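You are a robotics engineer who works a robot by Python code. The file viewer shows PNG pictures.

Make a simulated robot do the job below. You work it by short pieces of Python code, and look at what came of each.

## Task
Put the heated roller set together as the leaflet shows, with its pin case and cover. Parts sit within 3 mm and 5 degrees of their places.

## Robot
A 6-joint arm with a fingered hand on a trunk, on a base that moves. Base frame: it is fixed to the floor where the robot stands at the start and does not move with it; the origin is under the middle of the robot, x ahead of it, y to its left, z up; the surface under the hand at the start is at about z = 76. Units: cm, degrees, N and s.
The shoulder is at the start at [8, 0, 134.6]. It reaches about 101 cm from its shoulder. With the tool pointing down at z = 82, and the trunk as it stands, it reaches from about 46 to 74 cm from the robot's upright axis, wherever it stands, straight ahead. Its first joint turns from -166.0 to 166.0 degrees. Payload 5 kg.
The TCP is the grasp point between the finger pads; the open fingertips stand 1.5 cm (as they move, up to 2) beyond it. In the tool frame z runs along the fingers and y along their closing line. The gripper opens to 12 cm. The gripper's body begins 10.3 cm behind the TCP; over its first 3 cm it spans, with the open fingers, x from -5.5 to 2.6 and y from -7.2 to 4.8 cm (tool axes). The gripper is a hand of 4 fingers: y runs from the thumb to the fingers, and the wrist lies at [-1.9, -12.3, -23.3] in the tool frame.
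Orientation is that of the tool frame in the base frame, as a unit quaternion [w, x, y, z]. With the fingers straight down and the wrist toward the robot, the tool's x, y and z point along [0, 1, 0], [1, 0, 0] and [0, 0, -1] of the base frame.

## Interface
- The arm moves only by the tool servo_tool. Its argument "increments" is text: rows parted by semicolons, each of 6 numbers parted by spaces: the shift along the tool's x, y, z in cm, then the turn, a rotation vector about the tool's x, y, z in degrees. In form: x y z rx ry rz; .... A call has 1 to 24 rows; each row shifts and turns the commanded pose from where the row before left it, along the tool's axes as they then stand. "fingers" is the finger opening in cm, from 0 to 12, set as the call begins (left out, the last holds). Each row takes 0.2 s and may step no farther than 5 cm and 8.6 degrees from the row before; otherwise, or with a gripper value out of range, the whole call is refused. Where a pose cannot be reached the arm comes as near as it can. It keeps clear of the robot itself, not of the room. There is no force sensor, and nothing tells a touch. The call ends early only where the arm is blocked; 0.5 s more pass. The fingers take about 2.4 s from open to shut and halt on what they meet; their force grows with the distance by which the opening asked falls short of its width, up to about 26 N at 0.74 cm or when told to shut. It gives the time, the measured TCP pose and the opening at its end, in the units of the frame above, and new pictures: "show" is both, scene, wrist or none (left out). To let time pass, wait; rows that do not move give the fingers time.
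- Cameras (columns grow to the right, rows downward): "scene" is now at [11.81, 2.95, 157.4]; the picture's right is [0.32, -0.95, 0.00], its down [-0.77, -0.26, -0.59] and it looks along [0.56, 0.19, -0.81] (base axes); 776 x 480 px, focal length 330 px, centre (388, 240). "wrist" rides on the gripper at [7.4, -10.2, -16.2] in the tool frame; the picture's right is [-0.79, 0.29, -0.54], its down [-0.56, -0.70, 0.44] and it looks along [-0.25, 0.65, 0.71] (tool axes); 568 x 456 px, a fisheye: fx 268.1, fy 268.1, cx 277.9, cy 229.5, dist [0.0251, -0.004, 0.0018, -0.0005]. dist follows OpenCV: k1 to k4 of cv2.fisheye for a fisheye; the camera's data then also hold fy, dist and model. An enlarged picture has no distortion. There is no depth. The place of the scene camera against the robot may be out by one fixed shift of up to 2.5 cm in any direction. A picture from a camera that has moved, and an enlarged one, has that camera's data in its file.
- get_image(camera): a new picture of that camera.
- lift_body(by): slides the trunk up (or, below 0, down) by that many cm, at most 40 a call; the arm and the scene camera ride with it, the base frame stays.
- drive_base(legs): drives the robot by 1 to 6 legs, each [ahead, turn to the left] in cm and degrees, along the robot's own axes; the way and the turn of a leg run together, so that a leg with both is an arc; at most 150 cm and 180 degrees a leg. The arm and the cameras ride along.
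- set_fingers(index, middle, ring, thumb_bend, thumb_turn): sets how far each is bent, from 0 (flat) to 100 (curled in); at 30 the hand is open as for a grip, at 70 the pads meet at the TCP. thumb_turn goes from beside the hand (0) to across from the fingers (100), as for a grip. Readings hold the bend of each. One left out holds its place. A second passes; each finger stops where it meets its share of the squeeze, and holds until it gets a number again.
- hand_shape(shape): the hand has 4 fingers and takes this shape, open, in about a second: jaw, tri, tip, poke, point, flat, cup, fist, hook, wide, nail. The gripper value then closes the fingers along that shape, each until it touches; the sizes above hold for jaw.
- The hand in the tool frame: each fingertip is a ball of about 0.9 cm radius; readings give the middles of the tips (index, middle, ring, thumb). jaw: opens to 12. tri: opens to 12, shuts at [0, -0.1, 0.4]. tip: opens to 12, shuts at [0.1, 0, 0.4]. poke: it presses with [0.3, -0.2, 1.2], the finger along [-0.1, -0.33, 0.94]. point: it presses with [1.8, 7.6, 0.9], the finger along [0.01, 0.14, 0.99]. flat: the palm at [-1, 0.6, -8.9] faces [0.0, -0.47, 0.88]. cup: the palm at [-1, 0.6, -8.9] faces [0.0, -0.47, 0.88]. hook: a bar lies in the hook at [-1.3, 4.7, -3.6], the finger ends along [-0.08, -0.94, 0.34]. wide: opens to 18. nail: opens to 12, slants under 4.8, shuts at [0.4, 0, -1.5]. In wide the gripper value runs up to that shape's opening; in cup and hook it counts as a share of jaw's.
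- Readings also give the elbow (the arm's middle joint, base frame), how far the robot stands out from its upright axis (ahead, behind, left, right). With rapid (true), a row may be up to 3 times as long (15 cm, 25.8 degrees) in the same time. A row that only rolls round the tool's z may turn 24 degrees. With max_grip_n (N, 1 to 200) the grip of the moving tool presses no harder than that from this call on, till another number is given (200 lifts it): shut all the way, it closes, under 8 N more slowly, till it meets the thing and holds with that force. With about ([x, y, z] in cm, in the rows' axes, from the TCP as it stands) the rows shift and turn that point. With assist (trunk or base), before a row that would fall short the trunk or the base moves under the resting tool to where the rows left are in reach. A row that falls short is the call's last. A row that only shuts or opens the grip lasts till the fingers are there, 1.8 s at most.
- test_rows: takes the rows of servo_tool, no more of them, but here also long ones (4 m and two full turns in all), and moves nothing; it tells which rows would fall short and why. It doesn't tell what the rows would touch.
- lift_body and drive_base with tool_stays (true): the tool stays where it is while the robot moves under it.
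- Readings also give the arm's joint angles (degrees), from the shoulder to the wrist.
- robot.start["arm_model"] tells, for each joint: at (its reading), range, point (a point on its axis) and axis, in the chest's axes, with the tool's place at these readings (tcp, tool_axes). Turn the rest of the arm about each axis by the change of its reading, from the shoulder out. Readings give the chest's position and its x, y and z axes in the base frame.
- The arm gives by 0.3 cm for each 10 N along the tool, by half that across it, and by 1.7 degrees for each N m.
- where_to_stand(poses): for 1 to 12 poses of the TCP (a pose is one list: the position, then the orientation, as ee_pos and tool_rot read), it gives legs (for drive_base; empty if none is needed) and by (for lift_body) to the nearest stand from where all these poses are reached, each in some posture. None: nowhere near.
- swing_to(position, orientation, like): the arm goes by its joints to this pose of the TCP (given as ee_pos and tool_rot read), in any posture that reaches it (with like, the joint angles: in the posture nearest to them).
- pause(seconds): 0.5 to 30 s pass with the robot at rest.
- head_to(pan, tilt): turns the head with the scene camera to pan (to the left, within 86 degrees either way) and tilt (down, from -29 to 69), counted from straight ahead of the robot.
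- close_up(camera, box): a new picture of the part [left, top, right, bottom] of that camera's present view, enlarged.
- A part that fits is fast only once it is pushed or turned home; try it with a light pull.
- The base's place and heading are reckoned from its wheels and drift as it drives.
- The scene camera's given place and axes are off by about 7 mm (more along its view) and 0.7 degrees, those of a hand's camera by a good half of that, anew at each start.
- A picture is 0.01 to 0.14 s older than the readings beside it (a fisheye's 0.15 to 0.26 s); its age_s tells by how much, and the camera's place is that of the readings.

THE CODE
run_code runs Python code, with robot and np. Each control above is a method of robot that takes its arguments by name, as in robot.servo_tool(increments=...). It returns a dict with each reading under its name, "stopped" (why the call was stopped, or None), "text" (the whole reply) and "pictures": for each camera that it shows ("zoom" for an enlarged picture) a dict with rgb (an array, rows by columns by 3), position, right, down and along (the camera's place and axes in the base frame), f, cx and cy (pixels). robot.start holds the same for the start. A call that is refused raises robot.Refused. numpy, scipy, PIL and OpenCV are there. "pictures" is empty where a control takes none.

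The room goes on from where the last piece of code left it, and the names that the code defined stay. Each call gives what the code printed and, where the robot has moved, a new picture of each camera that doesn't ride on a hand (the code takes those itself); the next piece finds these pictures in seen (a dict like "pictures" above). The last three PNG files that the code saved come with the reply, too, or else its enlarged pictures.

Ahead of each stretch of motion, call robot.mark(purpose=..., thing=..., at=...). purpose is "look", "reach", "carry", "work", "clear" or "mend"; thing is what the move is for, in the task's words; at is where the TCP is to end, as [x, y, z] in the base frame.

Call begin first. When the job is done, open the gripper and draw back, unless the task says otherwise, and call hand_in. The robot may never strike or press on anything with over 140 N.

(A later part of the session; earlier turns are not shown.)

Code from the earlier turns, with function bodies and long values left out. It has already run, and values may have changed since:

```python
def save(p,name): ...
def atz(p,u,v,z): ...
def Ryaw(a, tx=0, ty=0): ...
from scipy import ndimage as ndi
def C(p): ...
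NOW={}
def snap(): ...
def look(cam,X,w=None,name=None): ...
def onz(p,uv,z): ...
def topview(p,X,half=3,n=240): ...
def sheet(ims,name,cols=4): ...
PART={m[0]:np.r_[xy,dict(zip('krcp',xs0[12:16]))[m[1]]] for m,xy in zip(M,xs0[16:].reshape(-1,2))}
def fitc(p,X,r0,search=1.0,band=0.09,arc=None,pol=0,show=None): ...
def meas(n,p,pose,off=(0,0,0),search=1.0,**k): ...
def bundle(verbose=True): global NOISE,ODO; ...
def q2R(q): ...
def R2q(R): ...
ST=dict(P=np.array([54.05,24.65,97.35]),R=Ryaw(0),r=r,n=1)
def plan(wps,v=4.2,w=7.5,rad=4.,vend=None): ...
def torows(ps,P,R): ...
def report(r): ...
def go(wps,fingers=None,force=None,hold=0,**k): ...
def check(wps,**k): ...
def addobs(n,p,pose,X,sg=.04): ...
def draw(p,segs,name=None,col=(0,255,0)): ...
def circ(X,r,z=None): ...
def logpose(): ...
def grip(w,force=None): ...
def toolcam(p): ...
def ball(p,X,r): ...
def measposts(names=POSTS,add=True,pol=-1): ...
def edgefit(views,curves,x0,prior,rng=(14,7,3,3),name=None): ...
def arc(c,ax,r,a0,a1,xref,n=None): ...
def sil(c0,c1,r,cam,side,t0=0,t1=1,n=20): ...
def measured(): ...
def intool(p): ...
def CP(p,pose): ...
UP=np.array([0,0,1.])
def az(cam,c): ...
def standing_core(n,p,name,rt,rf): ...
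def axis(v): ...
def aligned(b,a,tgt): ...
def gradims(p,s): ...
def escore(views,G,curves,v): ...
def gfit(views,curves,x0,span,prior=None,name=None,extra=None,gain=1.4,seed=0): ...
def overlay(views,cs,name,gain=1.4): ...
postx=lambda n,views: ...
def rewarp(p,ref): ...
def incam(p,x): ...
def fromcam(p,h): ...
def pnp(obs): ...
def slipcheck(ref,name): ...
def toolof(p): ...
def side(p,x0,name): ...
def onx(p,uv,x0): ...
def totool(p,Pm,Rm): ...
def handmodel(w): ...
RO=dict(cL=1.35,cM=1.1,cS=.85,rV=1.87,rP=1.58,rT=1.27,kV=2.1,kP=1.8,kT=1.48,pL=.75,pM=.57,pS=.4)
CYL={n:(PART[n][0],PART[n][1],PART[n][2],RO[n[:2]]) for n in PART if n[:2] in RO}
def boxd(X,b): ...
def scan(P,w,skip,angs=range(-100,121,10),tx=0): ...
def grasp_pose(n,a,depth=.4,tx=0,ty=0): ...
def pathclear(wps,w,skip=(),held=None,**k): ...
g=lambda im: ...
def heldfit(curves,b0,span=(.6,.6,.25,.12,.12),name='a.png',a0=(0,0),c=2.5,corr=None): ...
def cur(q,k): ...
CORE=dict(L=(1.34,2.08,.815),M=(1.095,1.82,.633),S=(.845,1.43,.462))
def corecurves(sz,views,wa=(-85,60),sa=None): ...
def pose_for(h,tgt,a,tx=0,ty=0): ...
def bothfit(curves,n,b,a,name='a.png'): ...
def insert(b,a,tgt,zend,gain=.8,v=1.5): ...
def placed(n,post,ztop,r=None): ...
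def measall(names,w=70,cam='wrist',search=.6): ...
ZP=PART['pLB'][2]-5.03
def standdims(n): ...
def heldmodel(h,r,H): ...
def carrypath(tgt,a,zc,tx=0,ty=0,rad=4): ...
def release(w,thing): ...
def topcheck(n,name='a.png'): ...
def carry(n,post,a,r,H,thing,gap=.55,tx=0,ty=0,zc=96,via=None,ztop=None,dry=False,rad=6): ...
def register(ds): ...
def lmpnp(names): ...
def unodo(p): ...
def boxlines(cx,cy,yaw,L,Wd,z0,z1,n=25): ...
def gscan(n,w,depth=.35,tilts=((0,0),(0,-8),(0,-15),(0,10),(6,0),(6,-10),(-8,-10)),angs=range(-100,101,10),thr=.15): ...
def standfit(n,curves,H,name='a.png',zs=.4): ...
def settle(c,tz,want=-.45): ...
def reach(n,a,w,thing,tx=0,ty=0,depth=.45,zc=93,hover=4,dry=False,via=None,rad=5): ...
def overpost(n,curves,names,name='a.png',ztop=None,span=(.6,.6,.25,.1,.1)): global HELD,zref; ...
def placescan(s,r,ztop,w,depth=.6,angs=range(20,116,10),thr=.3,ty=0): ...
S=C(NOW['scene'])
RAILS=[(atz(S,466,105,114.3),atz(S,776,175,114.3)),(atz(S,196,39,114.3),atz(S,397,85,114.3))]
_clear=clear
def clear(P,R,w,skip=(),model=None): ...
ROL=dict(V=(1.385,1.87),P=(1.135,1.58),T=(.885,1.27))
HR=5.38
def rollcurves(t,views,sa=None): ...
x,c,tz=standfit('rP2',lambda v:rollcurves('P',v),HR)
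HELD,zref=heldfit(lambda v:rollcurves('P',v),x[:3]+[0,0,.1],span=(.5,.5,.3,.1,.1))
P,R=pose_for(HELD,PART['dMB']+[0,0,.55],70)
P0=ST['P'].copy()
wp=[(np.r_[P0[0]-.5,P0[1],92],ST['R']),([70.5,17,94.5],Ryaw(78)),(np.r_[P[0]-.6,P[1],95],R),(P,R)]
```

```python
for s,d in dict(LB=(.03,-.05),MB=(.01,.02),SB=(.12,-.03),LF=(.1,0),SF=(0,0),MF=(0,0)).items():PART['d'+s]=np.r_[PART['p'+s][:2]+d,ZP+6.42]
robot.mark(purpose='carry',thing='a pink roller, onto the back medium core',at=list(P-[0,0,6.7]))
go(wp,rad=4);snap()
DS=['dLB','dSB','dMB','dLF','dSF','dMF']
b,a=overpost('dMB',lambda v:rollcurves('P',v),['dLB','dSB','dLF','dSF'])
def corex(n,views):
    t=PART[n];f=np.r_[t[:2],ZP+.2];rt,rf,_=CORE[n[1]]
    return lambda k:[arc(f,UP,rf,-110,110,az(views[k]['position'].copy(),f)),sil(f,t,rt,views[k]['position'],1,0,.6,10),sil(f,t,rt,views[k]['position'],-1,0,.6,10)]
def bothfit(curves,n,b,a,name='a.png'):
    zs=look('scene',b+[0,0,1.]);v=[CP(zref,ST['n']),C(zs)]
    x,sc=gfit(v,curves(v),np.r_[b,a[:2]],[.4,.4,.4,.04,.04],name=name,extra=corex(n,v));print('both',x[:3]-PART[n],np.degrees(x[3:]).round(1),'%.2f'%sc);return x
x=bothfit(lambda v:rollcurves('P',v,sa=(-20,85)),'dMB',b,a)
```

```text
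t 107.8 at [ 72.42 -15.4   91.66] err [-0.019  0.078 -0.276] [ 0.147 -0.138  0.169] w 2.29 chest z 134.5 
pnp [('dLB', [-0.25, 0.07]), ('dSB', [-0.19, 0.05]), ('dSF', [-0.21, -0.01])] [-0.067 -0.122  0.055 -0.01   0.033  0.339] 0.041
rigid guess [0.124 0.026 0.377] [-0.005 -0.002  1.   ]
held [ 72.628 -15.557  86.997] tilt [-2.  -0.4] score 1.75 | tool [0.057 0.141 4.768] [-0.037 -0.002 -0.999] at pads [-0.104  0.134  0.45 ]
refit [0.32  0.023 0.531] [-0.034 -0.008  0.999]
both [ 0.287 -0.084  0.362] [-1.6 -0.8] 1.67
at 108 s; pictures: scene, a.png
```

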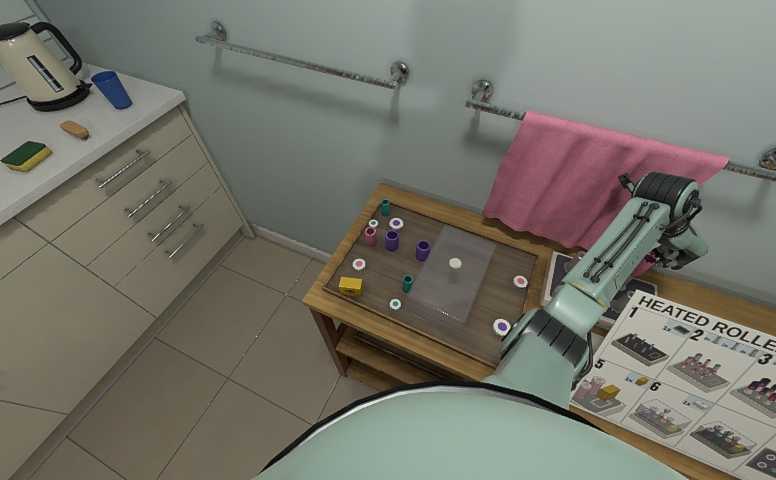

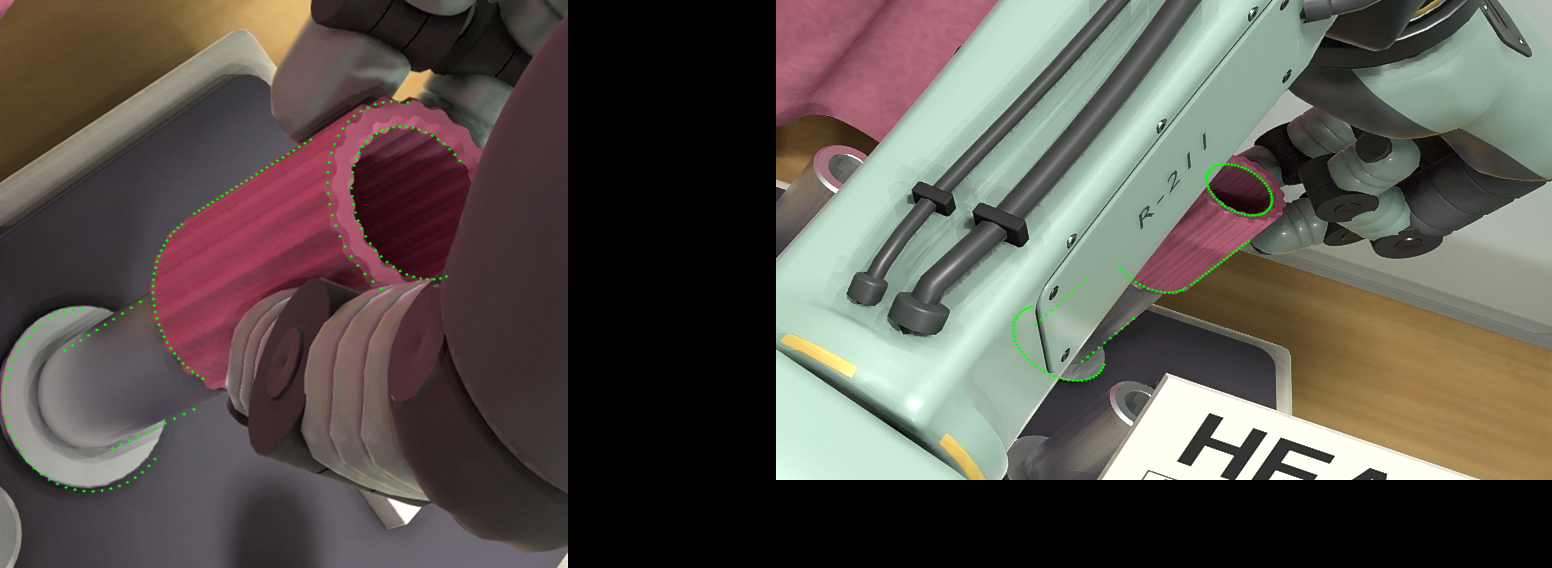

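```python
def tie(p,n,arcs=(-120,130),sides=(1,-1),t1=.6,span=.35):
    t=PART[n];f=np.r_[t[:2],ZP+.2];rt,rf,_=CORE[n[1]];cam=p['position'];e=az(cam.copy(),f)
    def cur(v,k):
        d=np.r_[v,0];return [(arc(f+d,UP,rf,arcs[0],arcs[1],e,40),0)]+[(sil(f+d,t+d,rt,cam,s_,.12,t1,12),0) for s_ in sides]
    d,sc=gfit([p],cur,[0,0],[span,span],prior=[span*1.5]*2);q=dict(p);q['position']=p['position']-np.r_[d,0];print('tie',p['cam'],d,'%.2f'%sc);return q
def relfit(curves,n,b,a,scene=None,name='a.png',wa=(-110,120)):
    z=look('wrist',PART[n]+[0,0,.3],w=120);v=[tie(CP(z,ST['n']),n,wa)]
    if scene is not None:v.append(tie(C(look('scene',b+[0,0,0.])),n,scene,(1,),span=.2))
    x,sc=gfit(v,curves(v),np.r_[b,a[:2]],[.45,.45,.35,.04,.04],prior=[.45,.45,.2,.04,.04],name=name,extra=corex(n,v));print('rel',x[:3]-PART[n],np.degrees(x[3:]).round(1),'%.2f'%sc);return x
x1=relfit(lambda v:rollcurves('P',v,sa=(-20,85)),'dMB',b,a,name='b.png')
x=relfit(lambda v:rollcurves('P',v,sa=(-20,85)),'dMB',b,a,scene=(20,130))
```

```text
tie wrist [0.119 0.023] 2.59
rel [0.203 0.006 0.537] [-1.9 -0.5] 1.88
tie wrist [0.118 0.024] 2.57
tie scene [-0.011 -0.003] 2.58
rel [ 0.175 -0.032  0.488] [-1.4 -0.6] 1.79
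at 108 s; pictures: b.png, a.png
```

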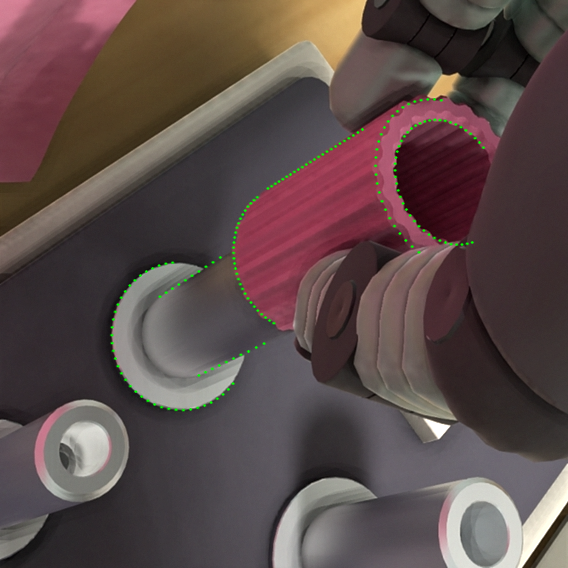

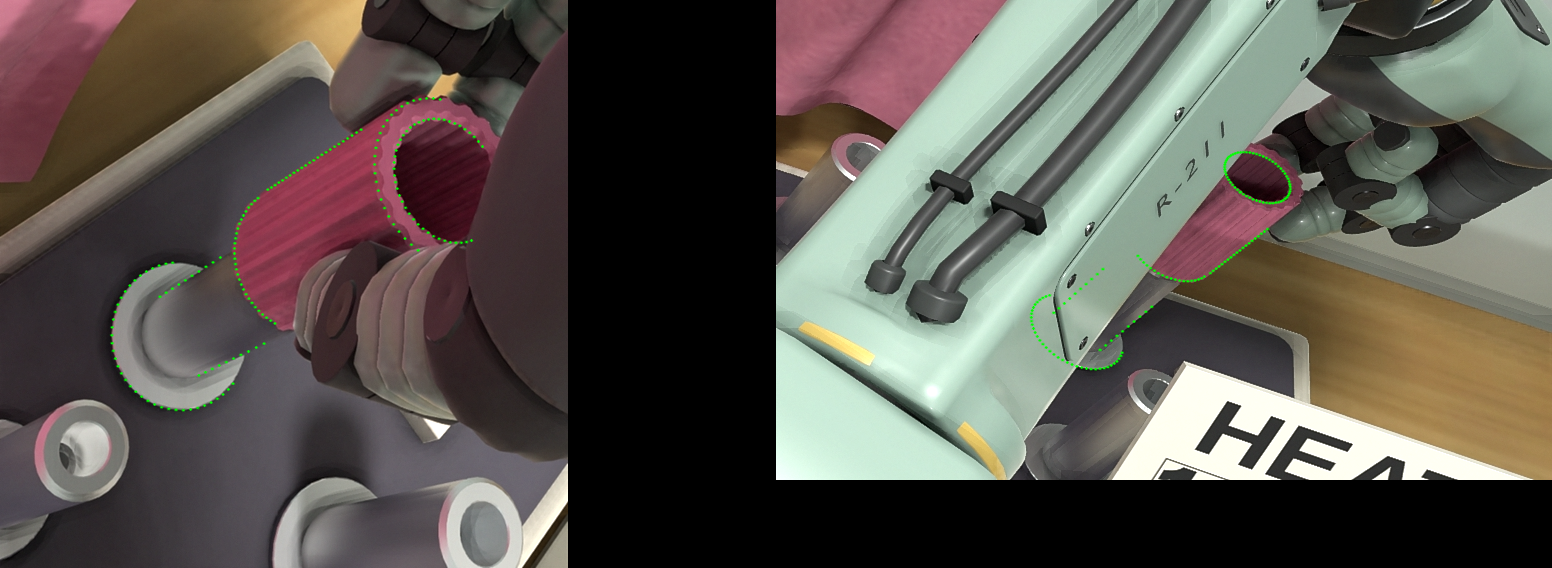

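```python
def start_on(b,a,tgt,depth=1.2,gain=.9):
    d=(np.array(tgt[:2])-b[:2])*gain;P,R=aligned(b,a,np.r_[b[:2]+d,b[2]]);z0=b[2]
    zs=[z0-.08,min(z0-.2,tgt[2]+.15),tgt[2]-.15,tgt[2]-depth*.55,tgt[2]-depth]
    ps=[(P+[0,0,z-z0],R) for z in zs]
    r=robot.servo_tool(increments=torows(ps,ST['P'],ST['R']));ST['P'],ST['R']=ps[-1];report(r);snap()
xm=(x+x1)/2
start_on(xm[:3],axis(xm),PART['dMB']);z=slipcheck(zref,'a.png')
```

```text
t 109.2 at [ 72.44 -15.49  90.31] err [ 0.028 -0.069  0.089] [ 0.281 -0.239  0.163] w 2.29 chest z 134.5
at 109 s; pictures: scene, a.png
```

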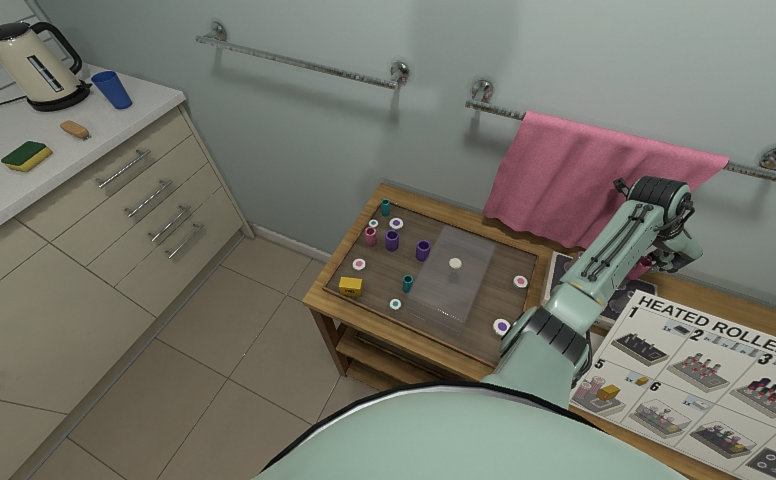

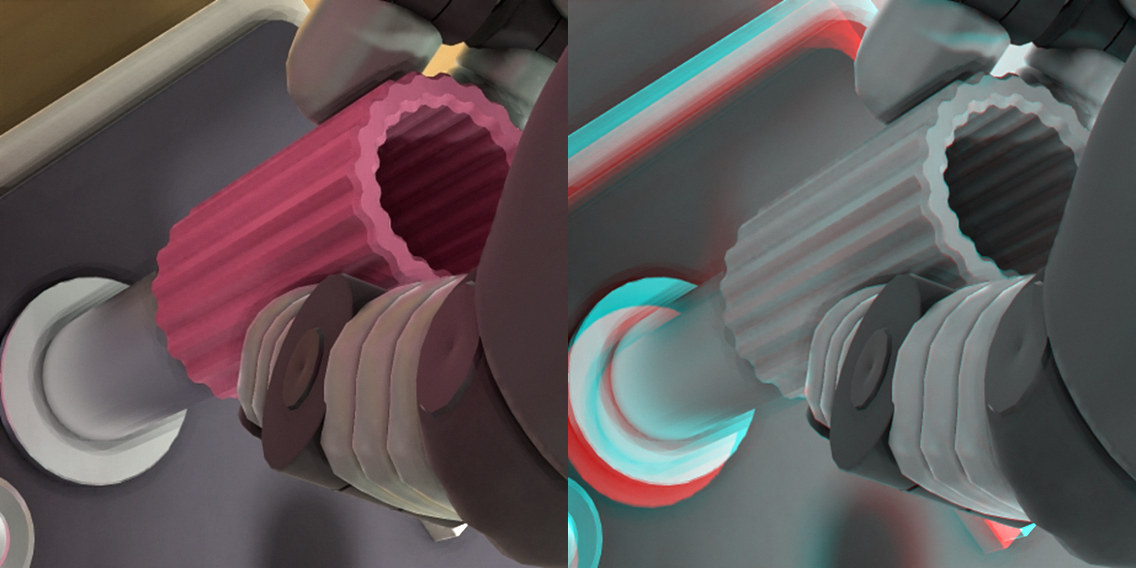

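```python
go([(ST['P']-[0,0,5.2],ST['R'])],v=1.4);snap();z=slipcheck(zref,'a.png')
```

```text
t 110.8 at [ 72.33 -15.45  85.2 ] err [-0.082 -0.029  0.179] [ 0.188 -0.372  0.165] w 2.31 chest z 134.61
at 111 s; pictures: scene, a.png
```

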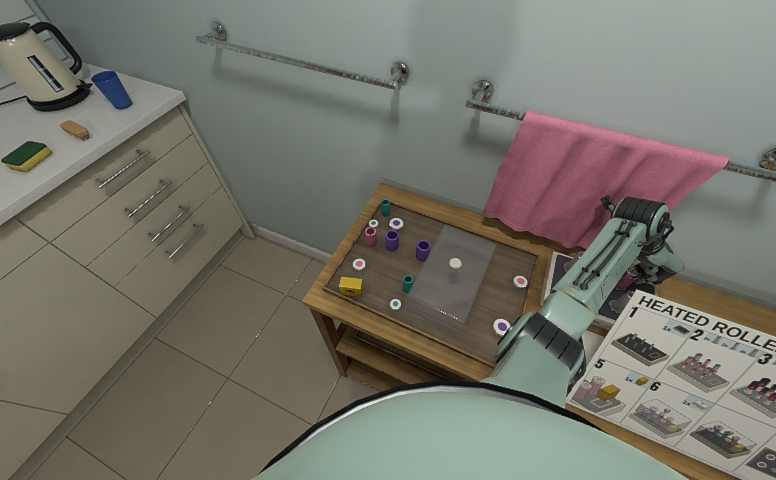

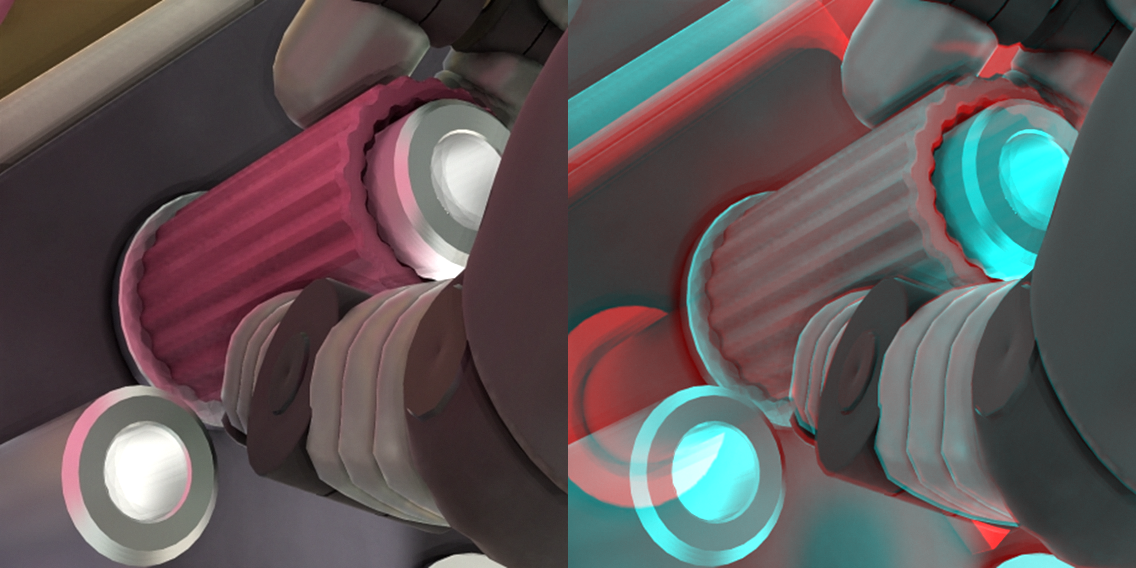

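```python
def rplaced(n,s):
    del CYL[n];CYL['r'+s]=(*PART['d'+s][:2],ZP+5.6,RO[n[:2]])
rplaced('rP2','MB');release(3.3,'the pink roller on its core')
gscan('rV2',4.3,depth=.6,tilts=((0,-20),),thr=.2,angs=range(-20,11,4))
gscan('rT2',3.1,depth=.6,tilts=((0,-24),(0,-28)),thr=.2,angs=range(-20,11,4))
for ty in (0,-10,-20,10):
    print('ty',ty)
    for s,t in dict(LB='rV',SB='rT').items():placescan(s,RO[t],ZP+5.6,2*RO[t]+.1,ty=ty,angs=range(40,101,5),thr=.2)
print('front');placescan('SF',1.27,ZP+5.6,2.64,ty=-26,angs=range(30,71,5),thr=.2);placescan('LF',1.87,ZP+5.6,3.84,ty=-20,angs=range(30,71,5),thr=.2)
```

```text
t 112.3 at [ 72.34 -15.37  85.04] err [-0.072  0.051  0.019] [ 0.281 -0.239  0.163] w 3.33 chest z 134.53 
tips [[1.22, 2.48, 0.41], [-1.11, 2.65, 0.46], [-3.33, -0.84, -6.83], [-0.04, -2.74, 0.34]]
rV2 0 -20 -20:0.3 cover | -16:0.6 cover | -12:0.8 cover | -8:0.7 cover | -4:0.6 cover | 0:0.4 cover | 4:0.2 cover
rT2 0 -24 -12:0.3 cover | -8:0.4 cover | -4:0.3 cover
rT2 0 -28 -12:0.3 cover | -8:0.5 cover | -4:0.6 cover | 0:0.4 cover | 4:0.3 cover
ty 0
LB 55:+0.00 | 60:+0.00 | 65:+1.75 | 70:+2.00 | 75:+2.25 | 80:+2.25
SB 50:+3.75 | 55:+1.25 | 60:+1.50 | 65:+2.00 | 70:+2.25 | 75:+2.25 | 80:+2.25
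ty -10
LB 60:+2.00 | 65:+0.00 | 70:+1.75
SB 60:+1.25 | 65:+1.75 | 70:+2.00
ty -20
LB 
SB 
ty 10
LB 45:+2.75 | 50:+0.00 | 55:+0.00 | 60:+1.25 | 65:+2.00 | 70:+2.25 | 75:+2.50 | 80:+2.50 | 85:+2.50 | 90:+2.25 | 95:+1.75
SB 45:+1.25 | 50:+1.00 | 55:+1.50 | 60:+2.00 | 65:+2.50 | 70:+2.50 | 75:+2.50 | 80:+2.50 | 85:+2.50 | 90:+2.25 | 95:+1.75
front
SF 30:+1.50 | 35:+1.25 | 40:+0.75 | 45:+0.25 | 50:+0.00 | 55:+0.00 | 60:+0.25 | 65:+0.50 | 70:+1.50
LF 30:+2.00 | 35:+1.75 | 40:+1.00 | 45:+0.50 | 50:+0.00 | 55:+0.00 | 60:+0.00 | 65:+0.00 | 70:+1.25
at 112 s; pictures: scene
```

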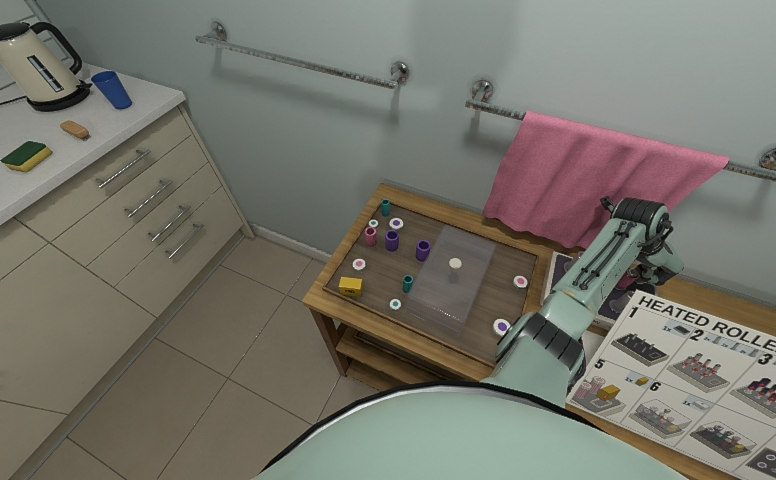

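```python
P,R=grasp_pose('rV2',-10,.7,0,-21);print([('%.2f %s'%clear(P+[0,0,d],R,4.5,('rV2',))) for d in(0,.5,1,2,3,4)])
reach('rV2',-10,4.6,'the purple roller beside the cover',ty=-21,depth=.7,zc=93,hover=4.5,via=[([68,12,94],Ryaw(35,0,-10))])
x,c,tz=standfit('rV2',lambda v:rollcurves('V',v),HR);save(NOW['wrist'],'b.png');z=look('scene',PART['rV2'],name='c.png')
```

```text
['0.87 cover', '0.88 cover', '0.88 cover', '0.88 cover', '0.88 cover', '0.89 cover']
at grasp (np.float64(0.8635376265471292), 'cover')
rows 19 ik err 0.00 leaflet 12.4 maxstep 7 [-21.  14.   0. 103. -23. -82.  -1.]
path clear [('0.3', 'rMB'), ('1.2', 'cover')] min 0.3
t 116.5 at [66.27 34.62 85.52] err [-0.021 -0.076 -0.082] [-0.179 -0.062 -0.009] w 3.33 chest z 134.53 
hover: part [-0.208 -0.049  0.   ] hand [ 0.038 -0.054  0.013] r 1.347 e 0.026
t 117.8 at [66.12 34.56 81.24] err [-0.023 -0.14   0.138] [-0.018 -0.077 -0.165] w 4.32 chest z 134.53 
stand [-0.037  0.051 -0.065] score 1.39 axis at pads [0.22  0.297 0.45 ] top z -0.49
at 118 s; pictures: scene, a.png, b.png, c.png
```

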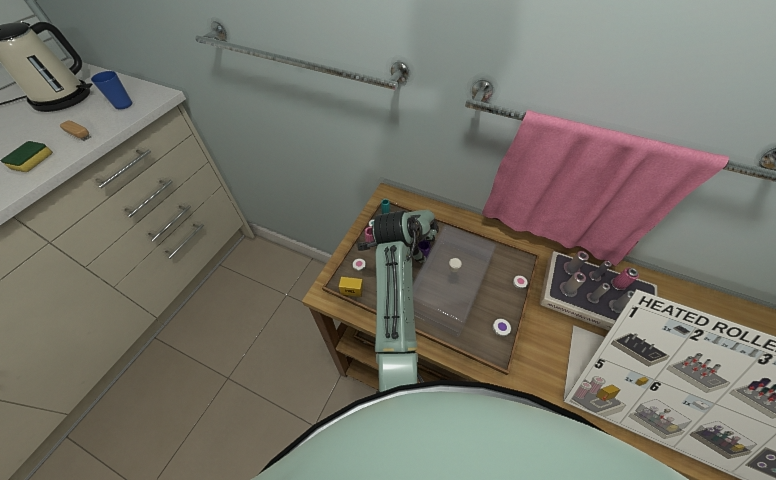

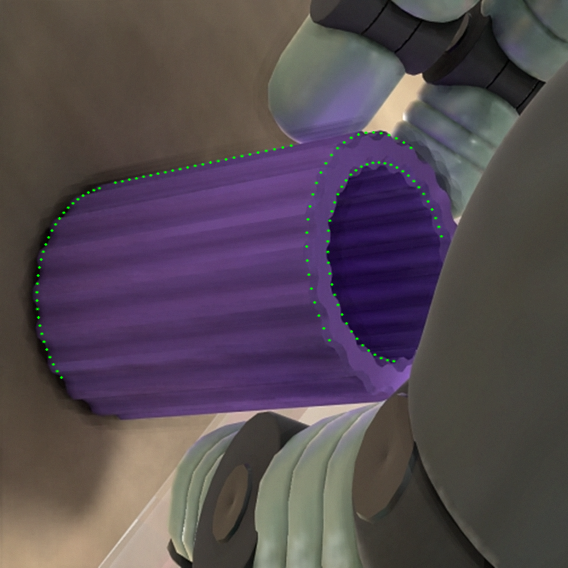

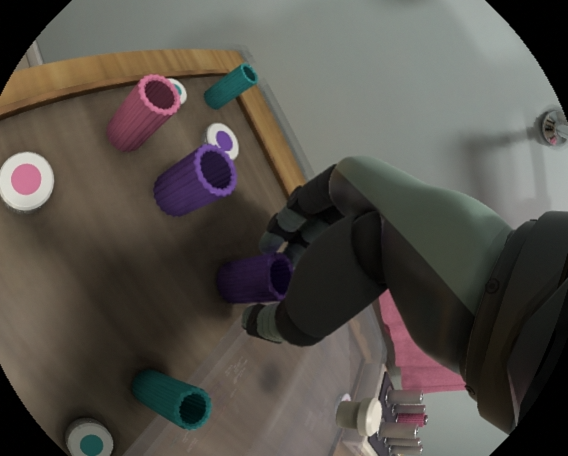

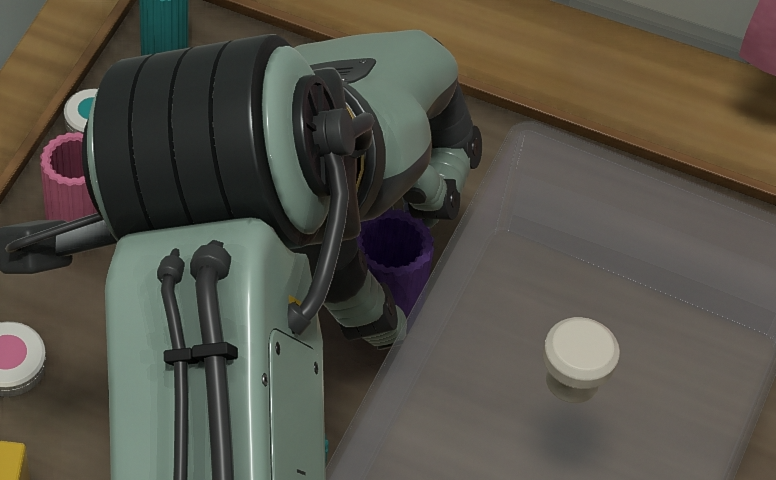

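```python
grip(0,force=10);snap()
HELD,zref=heldfit(lambda v:rollcurves('V',v),x[:3],span=(.6,.6,.3,.12,.12),c=1.5)
P,R=pose_for(HELD,PART['dLF']+[0,0,.9],57,0,-21);P0=ST['P'].copy()
wp=[(np.r_[P0[0],P0[1]+1.5,95],ST['R']),(np.r_[P[:2],95.5],R),(P,R)]
check(wp,rad=4);pathclear(wp,3,('rV2','cL1'),held=heldmodel(HELD,1.87,HR),rad=4)
```

```text
t 118.9 at [66.14 34.56 81.24] err [-0.003 -0.14   0.138] [-0.018 -0.077 -0.165] w 3.22 chest z 134.53 
tips [[1.13, 2.57, 0.5], [-1.14, 2.42, 0.5], [-3.25, -0.74, -6.74], [-0.05, -2.52, 0.32]]
held [66.376 34.499 76.333] tilt [ 0.7 -0.7] score 1.37 | tool [1.648 0.081 4.626] [-0.372  0.014 -0.928] at pads [-0.023  0.143  0.45 ]
rows 16 ik err 0.00 leaflet 24.1 maxstep 6 [ 12.  32.   0.  87. -40. -98.  24.]
path clear [('1.1', 'cover'), ('1.4', 'cover')] min 1.1
at 119 s; pictures: scene, a.png
```

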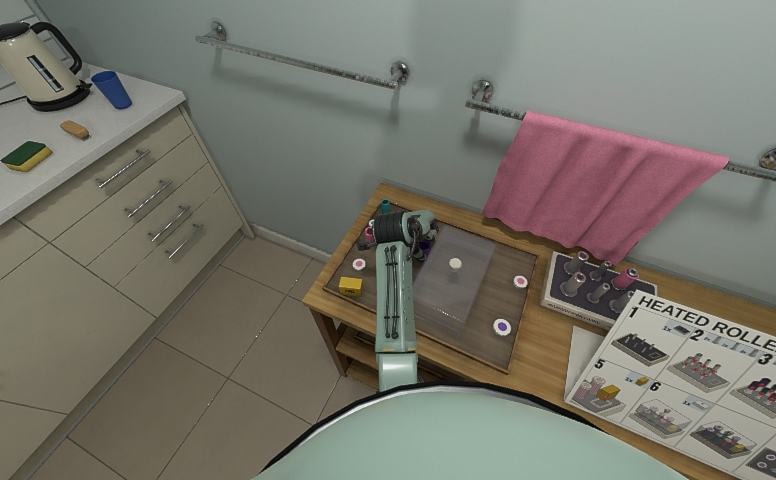

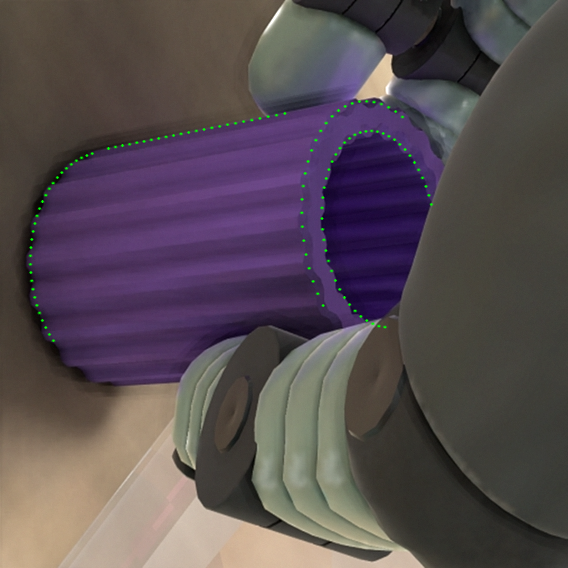

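```python
robot.mark(purpose='carry',thing='a purple roller, onto the front large core',at=list(P-[0,0,7.1]))
go(wp,rad=4);snap()
_hf=heldfit
def heldfit(curves,b0,span=(.6,.6,.25,.12,.12),name='a.png',a0=(0,0),c=None,corr=None):
    z=look('wrist',np.array(b0)+[0,0,HH*.55],w=105);v=[C(z) if corr is None else CP(z,corr)]
    x,sc=gfit(v,curves(v),np.r_[b0,a0],span,name=name)
    h=incam(v[0],x);b,a=fromcam(intool(z),h)
    print('held',x[:3],'tilt',np.degrees(x[3:5]).round(1),'score %.2f'%sc,'| tool',b,a,'at pads',b+a*(.45-b[2])/a[2]);return h,z
HH=HR
b,a=overpost('dLF',lambda v:rollcurves('V',v),['dLB','dSB','dMB','dSF','kP2'],name='b.png',span=(.9,.9,.3,.2,.2))
x=relfit(lambda v:rollcurves('V',v),'dLF',b,a);z=look('scene',b,name='c.png')
```

```text
t 122.6 at [66.71 -3.56 92.23] err [ 0.019 -0.209 -0.042] [-0.004 -0.176  0.164] w 3.01 chest z 134.53 
pnp [('dLB', [-0.21, -0.11]), ('dSB', [-0.19, -0.12]), ('dMB', [-0.11, -0.23]), ('kP2', [-0.16, 0.04])] [-0.132 -0.142  0.119  0.04  -0.028 -0.098] 0.079
rigid guess [ 0.289 -0.22   0.736] [-0.001 -0.     1.   ]
held [66.924 -3.964 87.273] tilt [1.9 0.8] score 1.93 | tool [1.555 0.233 4.589] [-0.337  0.02  -0.941] at pads [0.072 0.321 0.45 ]
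refit [ 0.311 -0.386  0.807] [0.033 0.014 0.999]
tie wrist [-0.009  0.026] 2.53
rel [ 0.316 -0.411  0.816] [1.8 0.8] 1.67
at 123 s; pictures: scene, b.png, a.png, c.png
```

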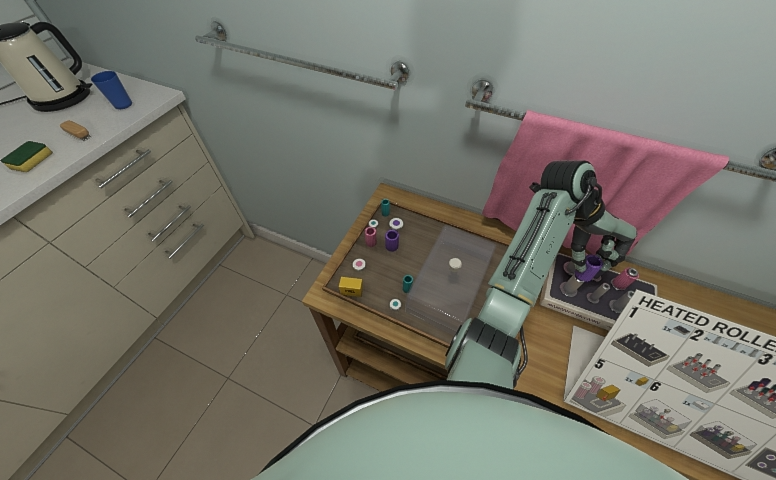

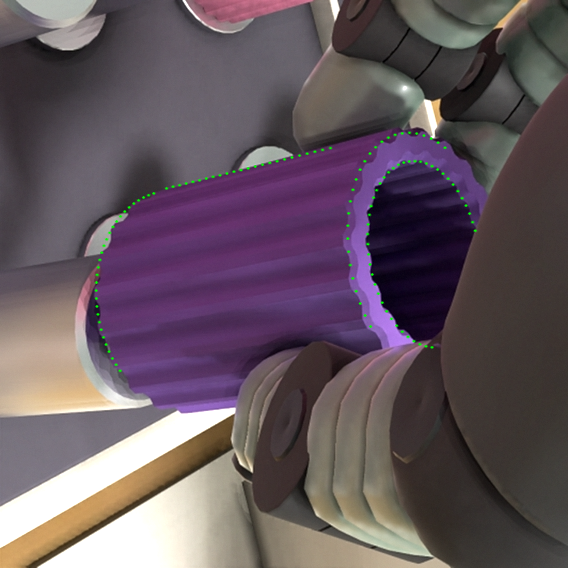

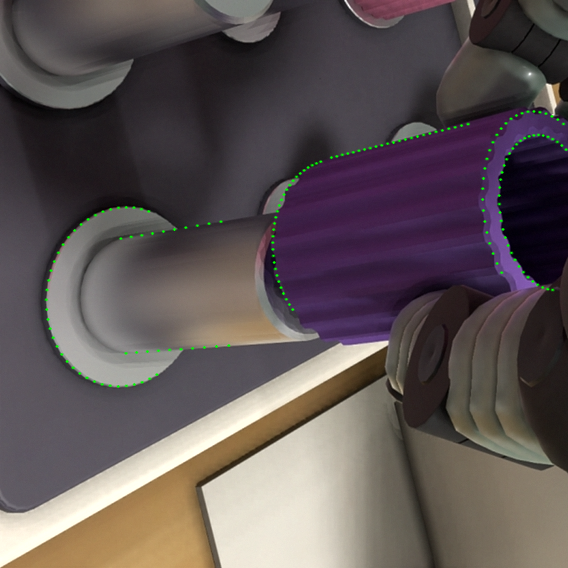

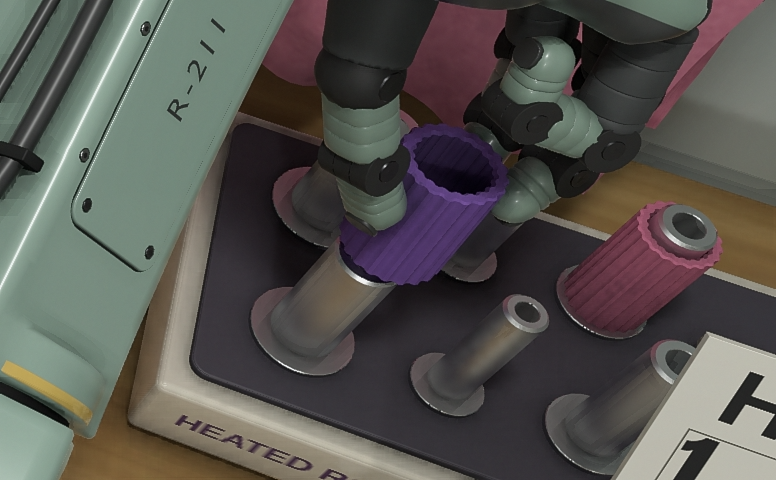

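```python
x=relfit(lambda v:rollcurves('V',v,sa=(-50,85)),'dLF',x[:3],axis(x),scene=(-110,130),name=None)
P,R=aligned(x[:3],axis(x),PART['dLF']+[0,0,.3]);go([(P,R)],v=1.5,w=4);snap()
lmpnp(['dLB','dSB','dMB']);b,a=fromcam(CP(NOW['wrist'],ST['n']),HELD)
x=relfit(lambda v:rollcurves('V',v,sa=(-50,85)),'dLF',b,a,scene=(-110,130))
```

```text
tie wrist [-0.008  0.025] 2.61
tie scene [-0.004 -0.012] 2.68
rel [ 0.292 -0.38   0.876] [2.4 1.3] 1.80
t 123.7 at [66.14 -3.15 91.74] err [-0.049 -0.065  0.045] [-0.018 -0.146  0.198] w 3.17 chest z 134.53 
pnp [('dLB', [-0.14, -0.11]), ('dSB', [-0.14, -0.14]), ('dMB', [-0.08, -0.28])] [-0.079 -0.111  0.045 -0.028 -0.137  0.054] 0.052
tie wrist [-0.013  0.179] 2.54
tie scene [-0.009 -0.01 ] 2.70
rel [-0.079  0.141  0.479] [-0.6 -0.8] 1.73
at 124 s; pictures: scene, a.png
```

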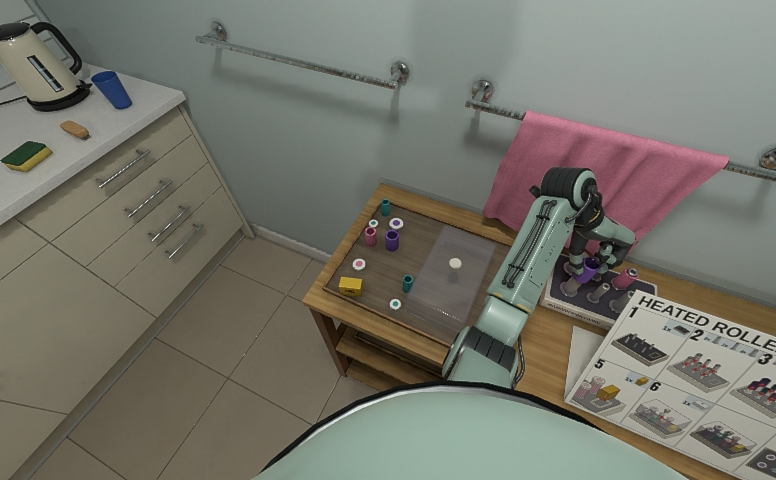

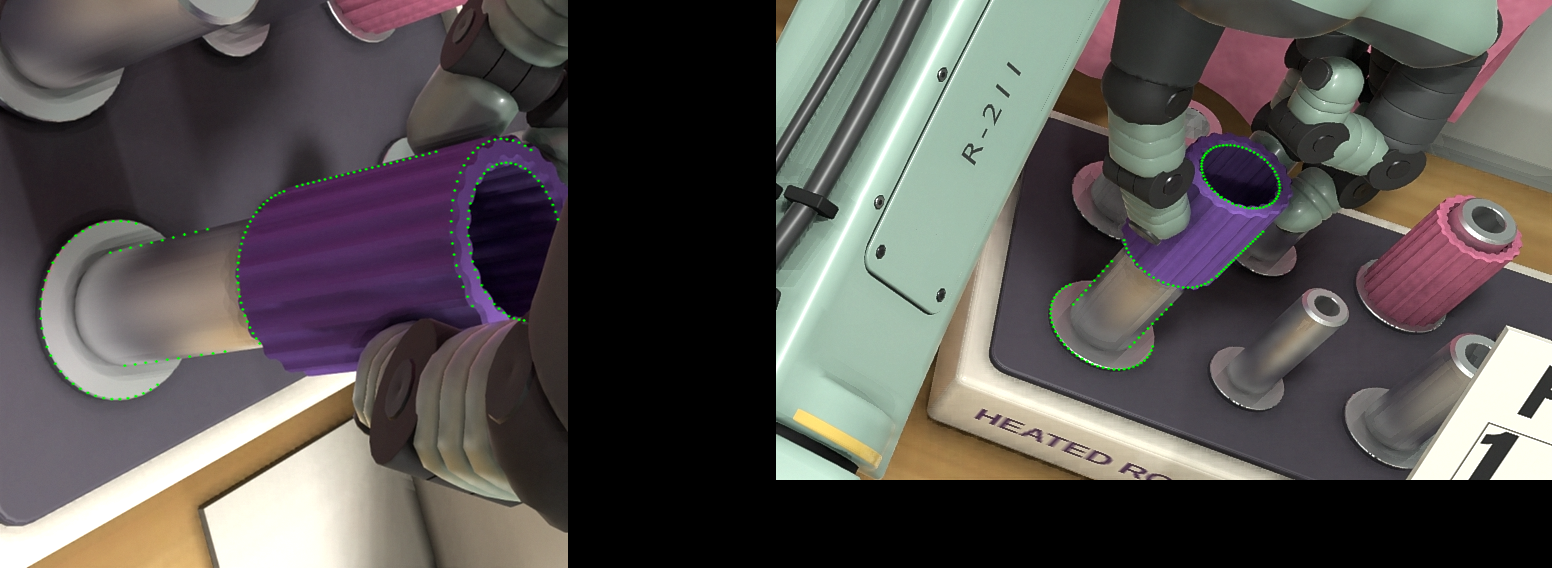

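```python
def entered(t,n):
    """how far the held part has been pushed up in the grip, and where it is"""
    b,a=fromcam(C(NOW['wrist']),HELD);h,z=heldfit(lambda v:rollcurves(t,v),b,span=(.5,.5,.9,.12,.12),a0=a[:2],name='a.png')
    b2,a2=fromcam(C(NOW['wrist']),h);print('slip',b2-b,'foot below core top %.2f'%(PART[n][2]-b2[2]));return b2,a2,(b2-b)[2]
start_on(x[:3],axis(x),PART['dLF'],gain=.7,depth=1.4);b,a,sl=entered('V','dLF')
print([('%.2f %s'%clear(ST['P']-[0,0,d],ST['R'],3.8,('cL1','rV2'))) for d in(2,3,4,4.8)])
```

```text
t 125.2 at [66.5  -3.13 89.92] err [ 0.21  -0.01   0.106] [ 0.12  -0.281  0.055] w 3.18 chest z 134.53 
held [66.402 -3.409 85.208] tilt [1.1 0.8] score 1.62 | tool [1.392 0.14  4.576] [-0.314  0.024 -0.949] at pads [0.029 0.244 0.45 ]
slip [-0.177 -0.003  0.065] foot below core top 1.26
['1.79 cS2', '1.24 cS2', '0.96 cS2', '0.95 cS2']
at 125 s; pictures: scene, a.png
```

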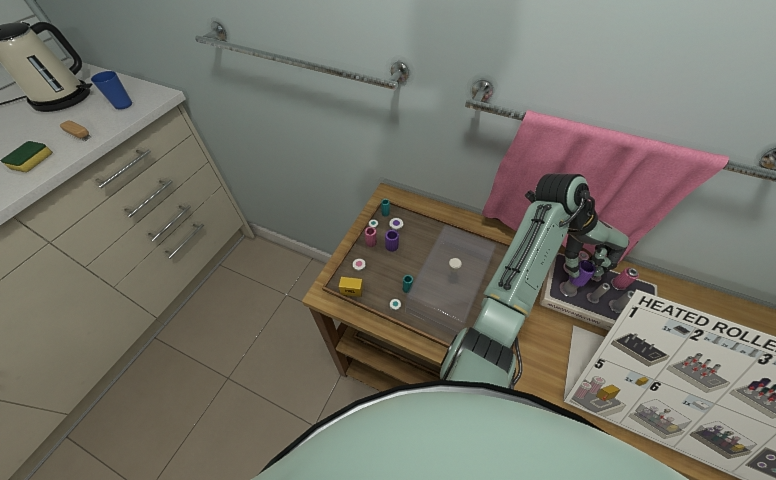

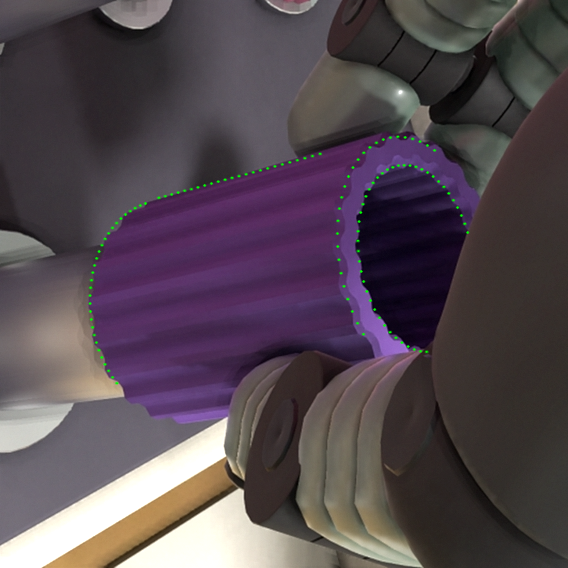

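```python
def slide_home(b,a,up=0.):
    go([(ST['P']+np.r_[a[:2]*-4.5*.7,-(b[2]-(ZP+.2)-up)],ST['R'])],v=1.4);snap()
slide_home(b,a);z=look('scene',PART['dLF']-[0,0,2],name='b.png')
rplaced('rV2','LF');release(4.1,'the purple roller on its core')
reach('rV1',10,4.8,'the second purple roller',depth=.7,zc=92,hover=4)
x,c,tz=standfit('rV1',lambda v:rollcurves('V',v),HR);z=look('scene',[69.5,-10,84],name='c.png')
```

```text
t 126.7 at [66.28 -3.23 85.22] err [ 0.049 -0.064  0.367] [ 0.062 -0.414  0.189] w 3.12 chest z 134.52 
t 128.2 at [66.29 -3.2  84.78] err [ 0.059 -0.034 -0.073] [ 0.12  -0.281  0.055] w 4.15 chest z 134.56 
tips [[1.11, 2.94, 0.31], [-1.11, 2.87, 0.55], [-3.3, -0.67, -6.95], [-0.04, -3.07, 0.34]]
at grasp (np.float64(3.3714542313520486), 'kV1')
rows 17 ik err 0.00 leaflet 21.9 maxstep 5 [-26.  18.   0.  98. -21. -85.  32.]
path clear [('-0.2', 'rLF'), ('1.4', 'cL1')] min -0.2
t 132.1 at [67.04 43.9  85.15] err [ 0.263 -0.029  0.036] [ 0.074 -0.088 -0.227] w 4.16 chest z 134.56 
hover: part [-0.216  0.148  0.   ] hand [0.092 0.079 0.152] r 1.368 e 0.026
t 133.3 at [66.49 43.92 81.31] err [-0.103 -0.05   0.196] [ 0.06  -0.249 -0.227] w 4.69 chest z 134.56 
stand [-0.012  0.075 -0.194] score 1.40 axis at pads [0.133 0.316 0.45 ] top z -0.38
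at 133 s; pictures: scene, b.png, a.png, c.png
```

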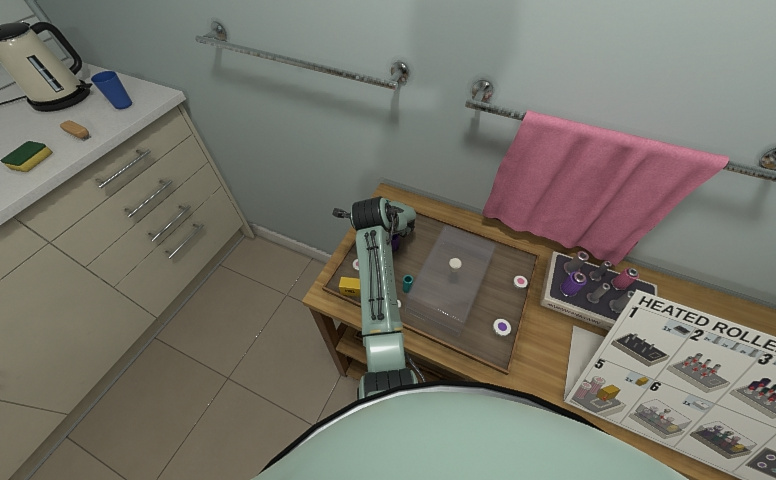

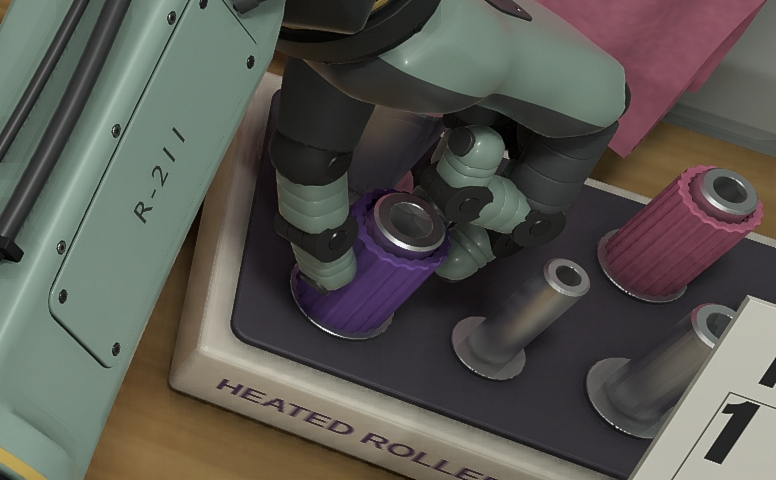

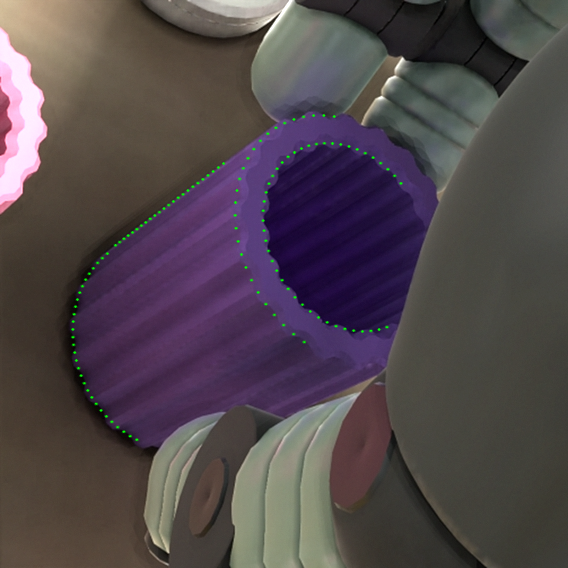

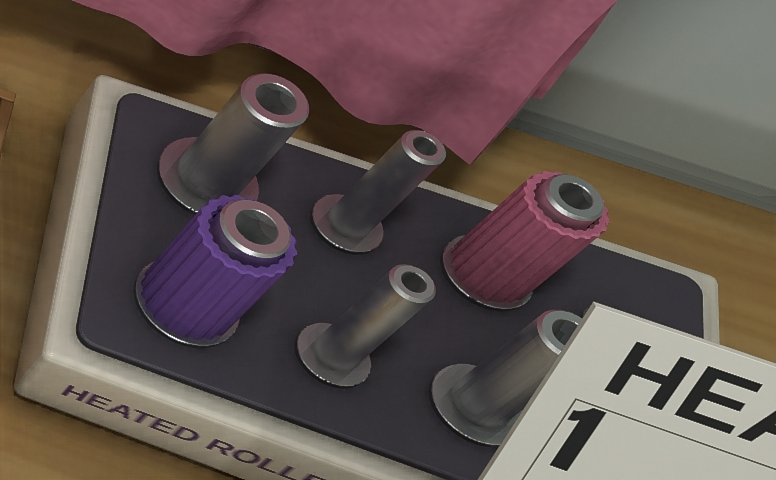

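```python
grip(0,force=10);snap()
HELD,zref=heldfit(lambda v:rollcurves('V',v),x[:3]+[0,0,.1],span=(.6,.6,.3,.12,.12))
St3=look('scene',[80,3,82],w=170);im=St3['rgb'].astype(int);pink=(im[...,0]-im[...,1]>35)&(im[...,2]-im[...,1]>5)
lab,nn=ndi.label(ndi.binary_opening(pink,iterations=2));m=lab==np.bincount(lab[lab>0]).argmax()
hem=[(u,np.nonzero(m[:,u])[0].max()) for u in range(0,776,14) if m[:,u].any()]
print(onz(C(St3),np.array(hem,float),80.45)[:,:2].round(1).tolist());save(St3,'b.png')
```

```text
t 134.6 at [66.48 43.92 81.31] err [-0.113 -0.05   0.196] [ 0.06  -0.249 -0.227] w 3.19 chest z 134.56 
tips [[1.11, 2.57, 0.53], [-1.14, 2.34, 0.46], [-3.33, -0.74, -6.8], [0.01, -2.46, 0.3]]
held [66.902 44.128 76.269] tilt [-0.3 -0.3] score 1.50 | tool [0.207 0.15  4.981] [-0.003  0.002 -1.   ] at pads [0.194 0.158 0.45 ]
[[84.2, 21.0], [83.8, 20.0], [83.7, 19.1], [83.9, 18.3], [84.2, 17.4], [84.1, 16.5], [83.4, 15.5], [82.8, 14.5], [82.4, 13.6], [81.9, 12.7], [81.4, 11.7], [81.3, 10.9], [81.5, 10.0], [81.9, 9.2], [82.2, 8.4], [82.2, 7.5], [81.8, 6.6], [81.5, 5.8], [81.5, 4.9], [81.7, 4.1], [81.6, 3.3], [81.5, 2.4], [81.3, 1.6], [81.2, 0.7], [81.2, -0.1], [80.9, -0.9], [80.2, -1.8], [79.9, -2.6], [79.9, -3.4], [80.8, -4.2], [81.7, -5.0], [81.5, -5.8], [81.4, -6.6], [81.2, -7.4], [80.8, -8.2], [80.2, -8.9], [79.3, -9.7], [78.7, -10.5], [78.7, -11.3], [79.0, -12.0], [79.2, -12.8], [78.9, -13.6], [78.4, -14.3], [77.8, -15.0], [79.1, -15.8], [80.5, -16.7], [82.0, -17.5], [82.7, -18.3], [84.3, -19.2]]
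at 135 s; pictures: scene, a.png, b.png
```

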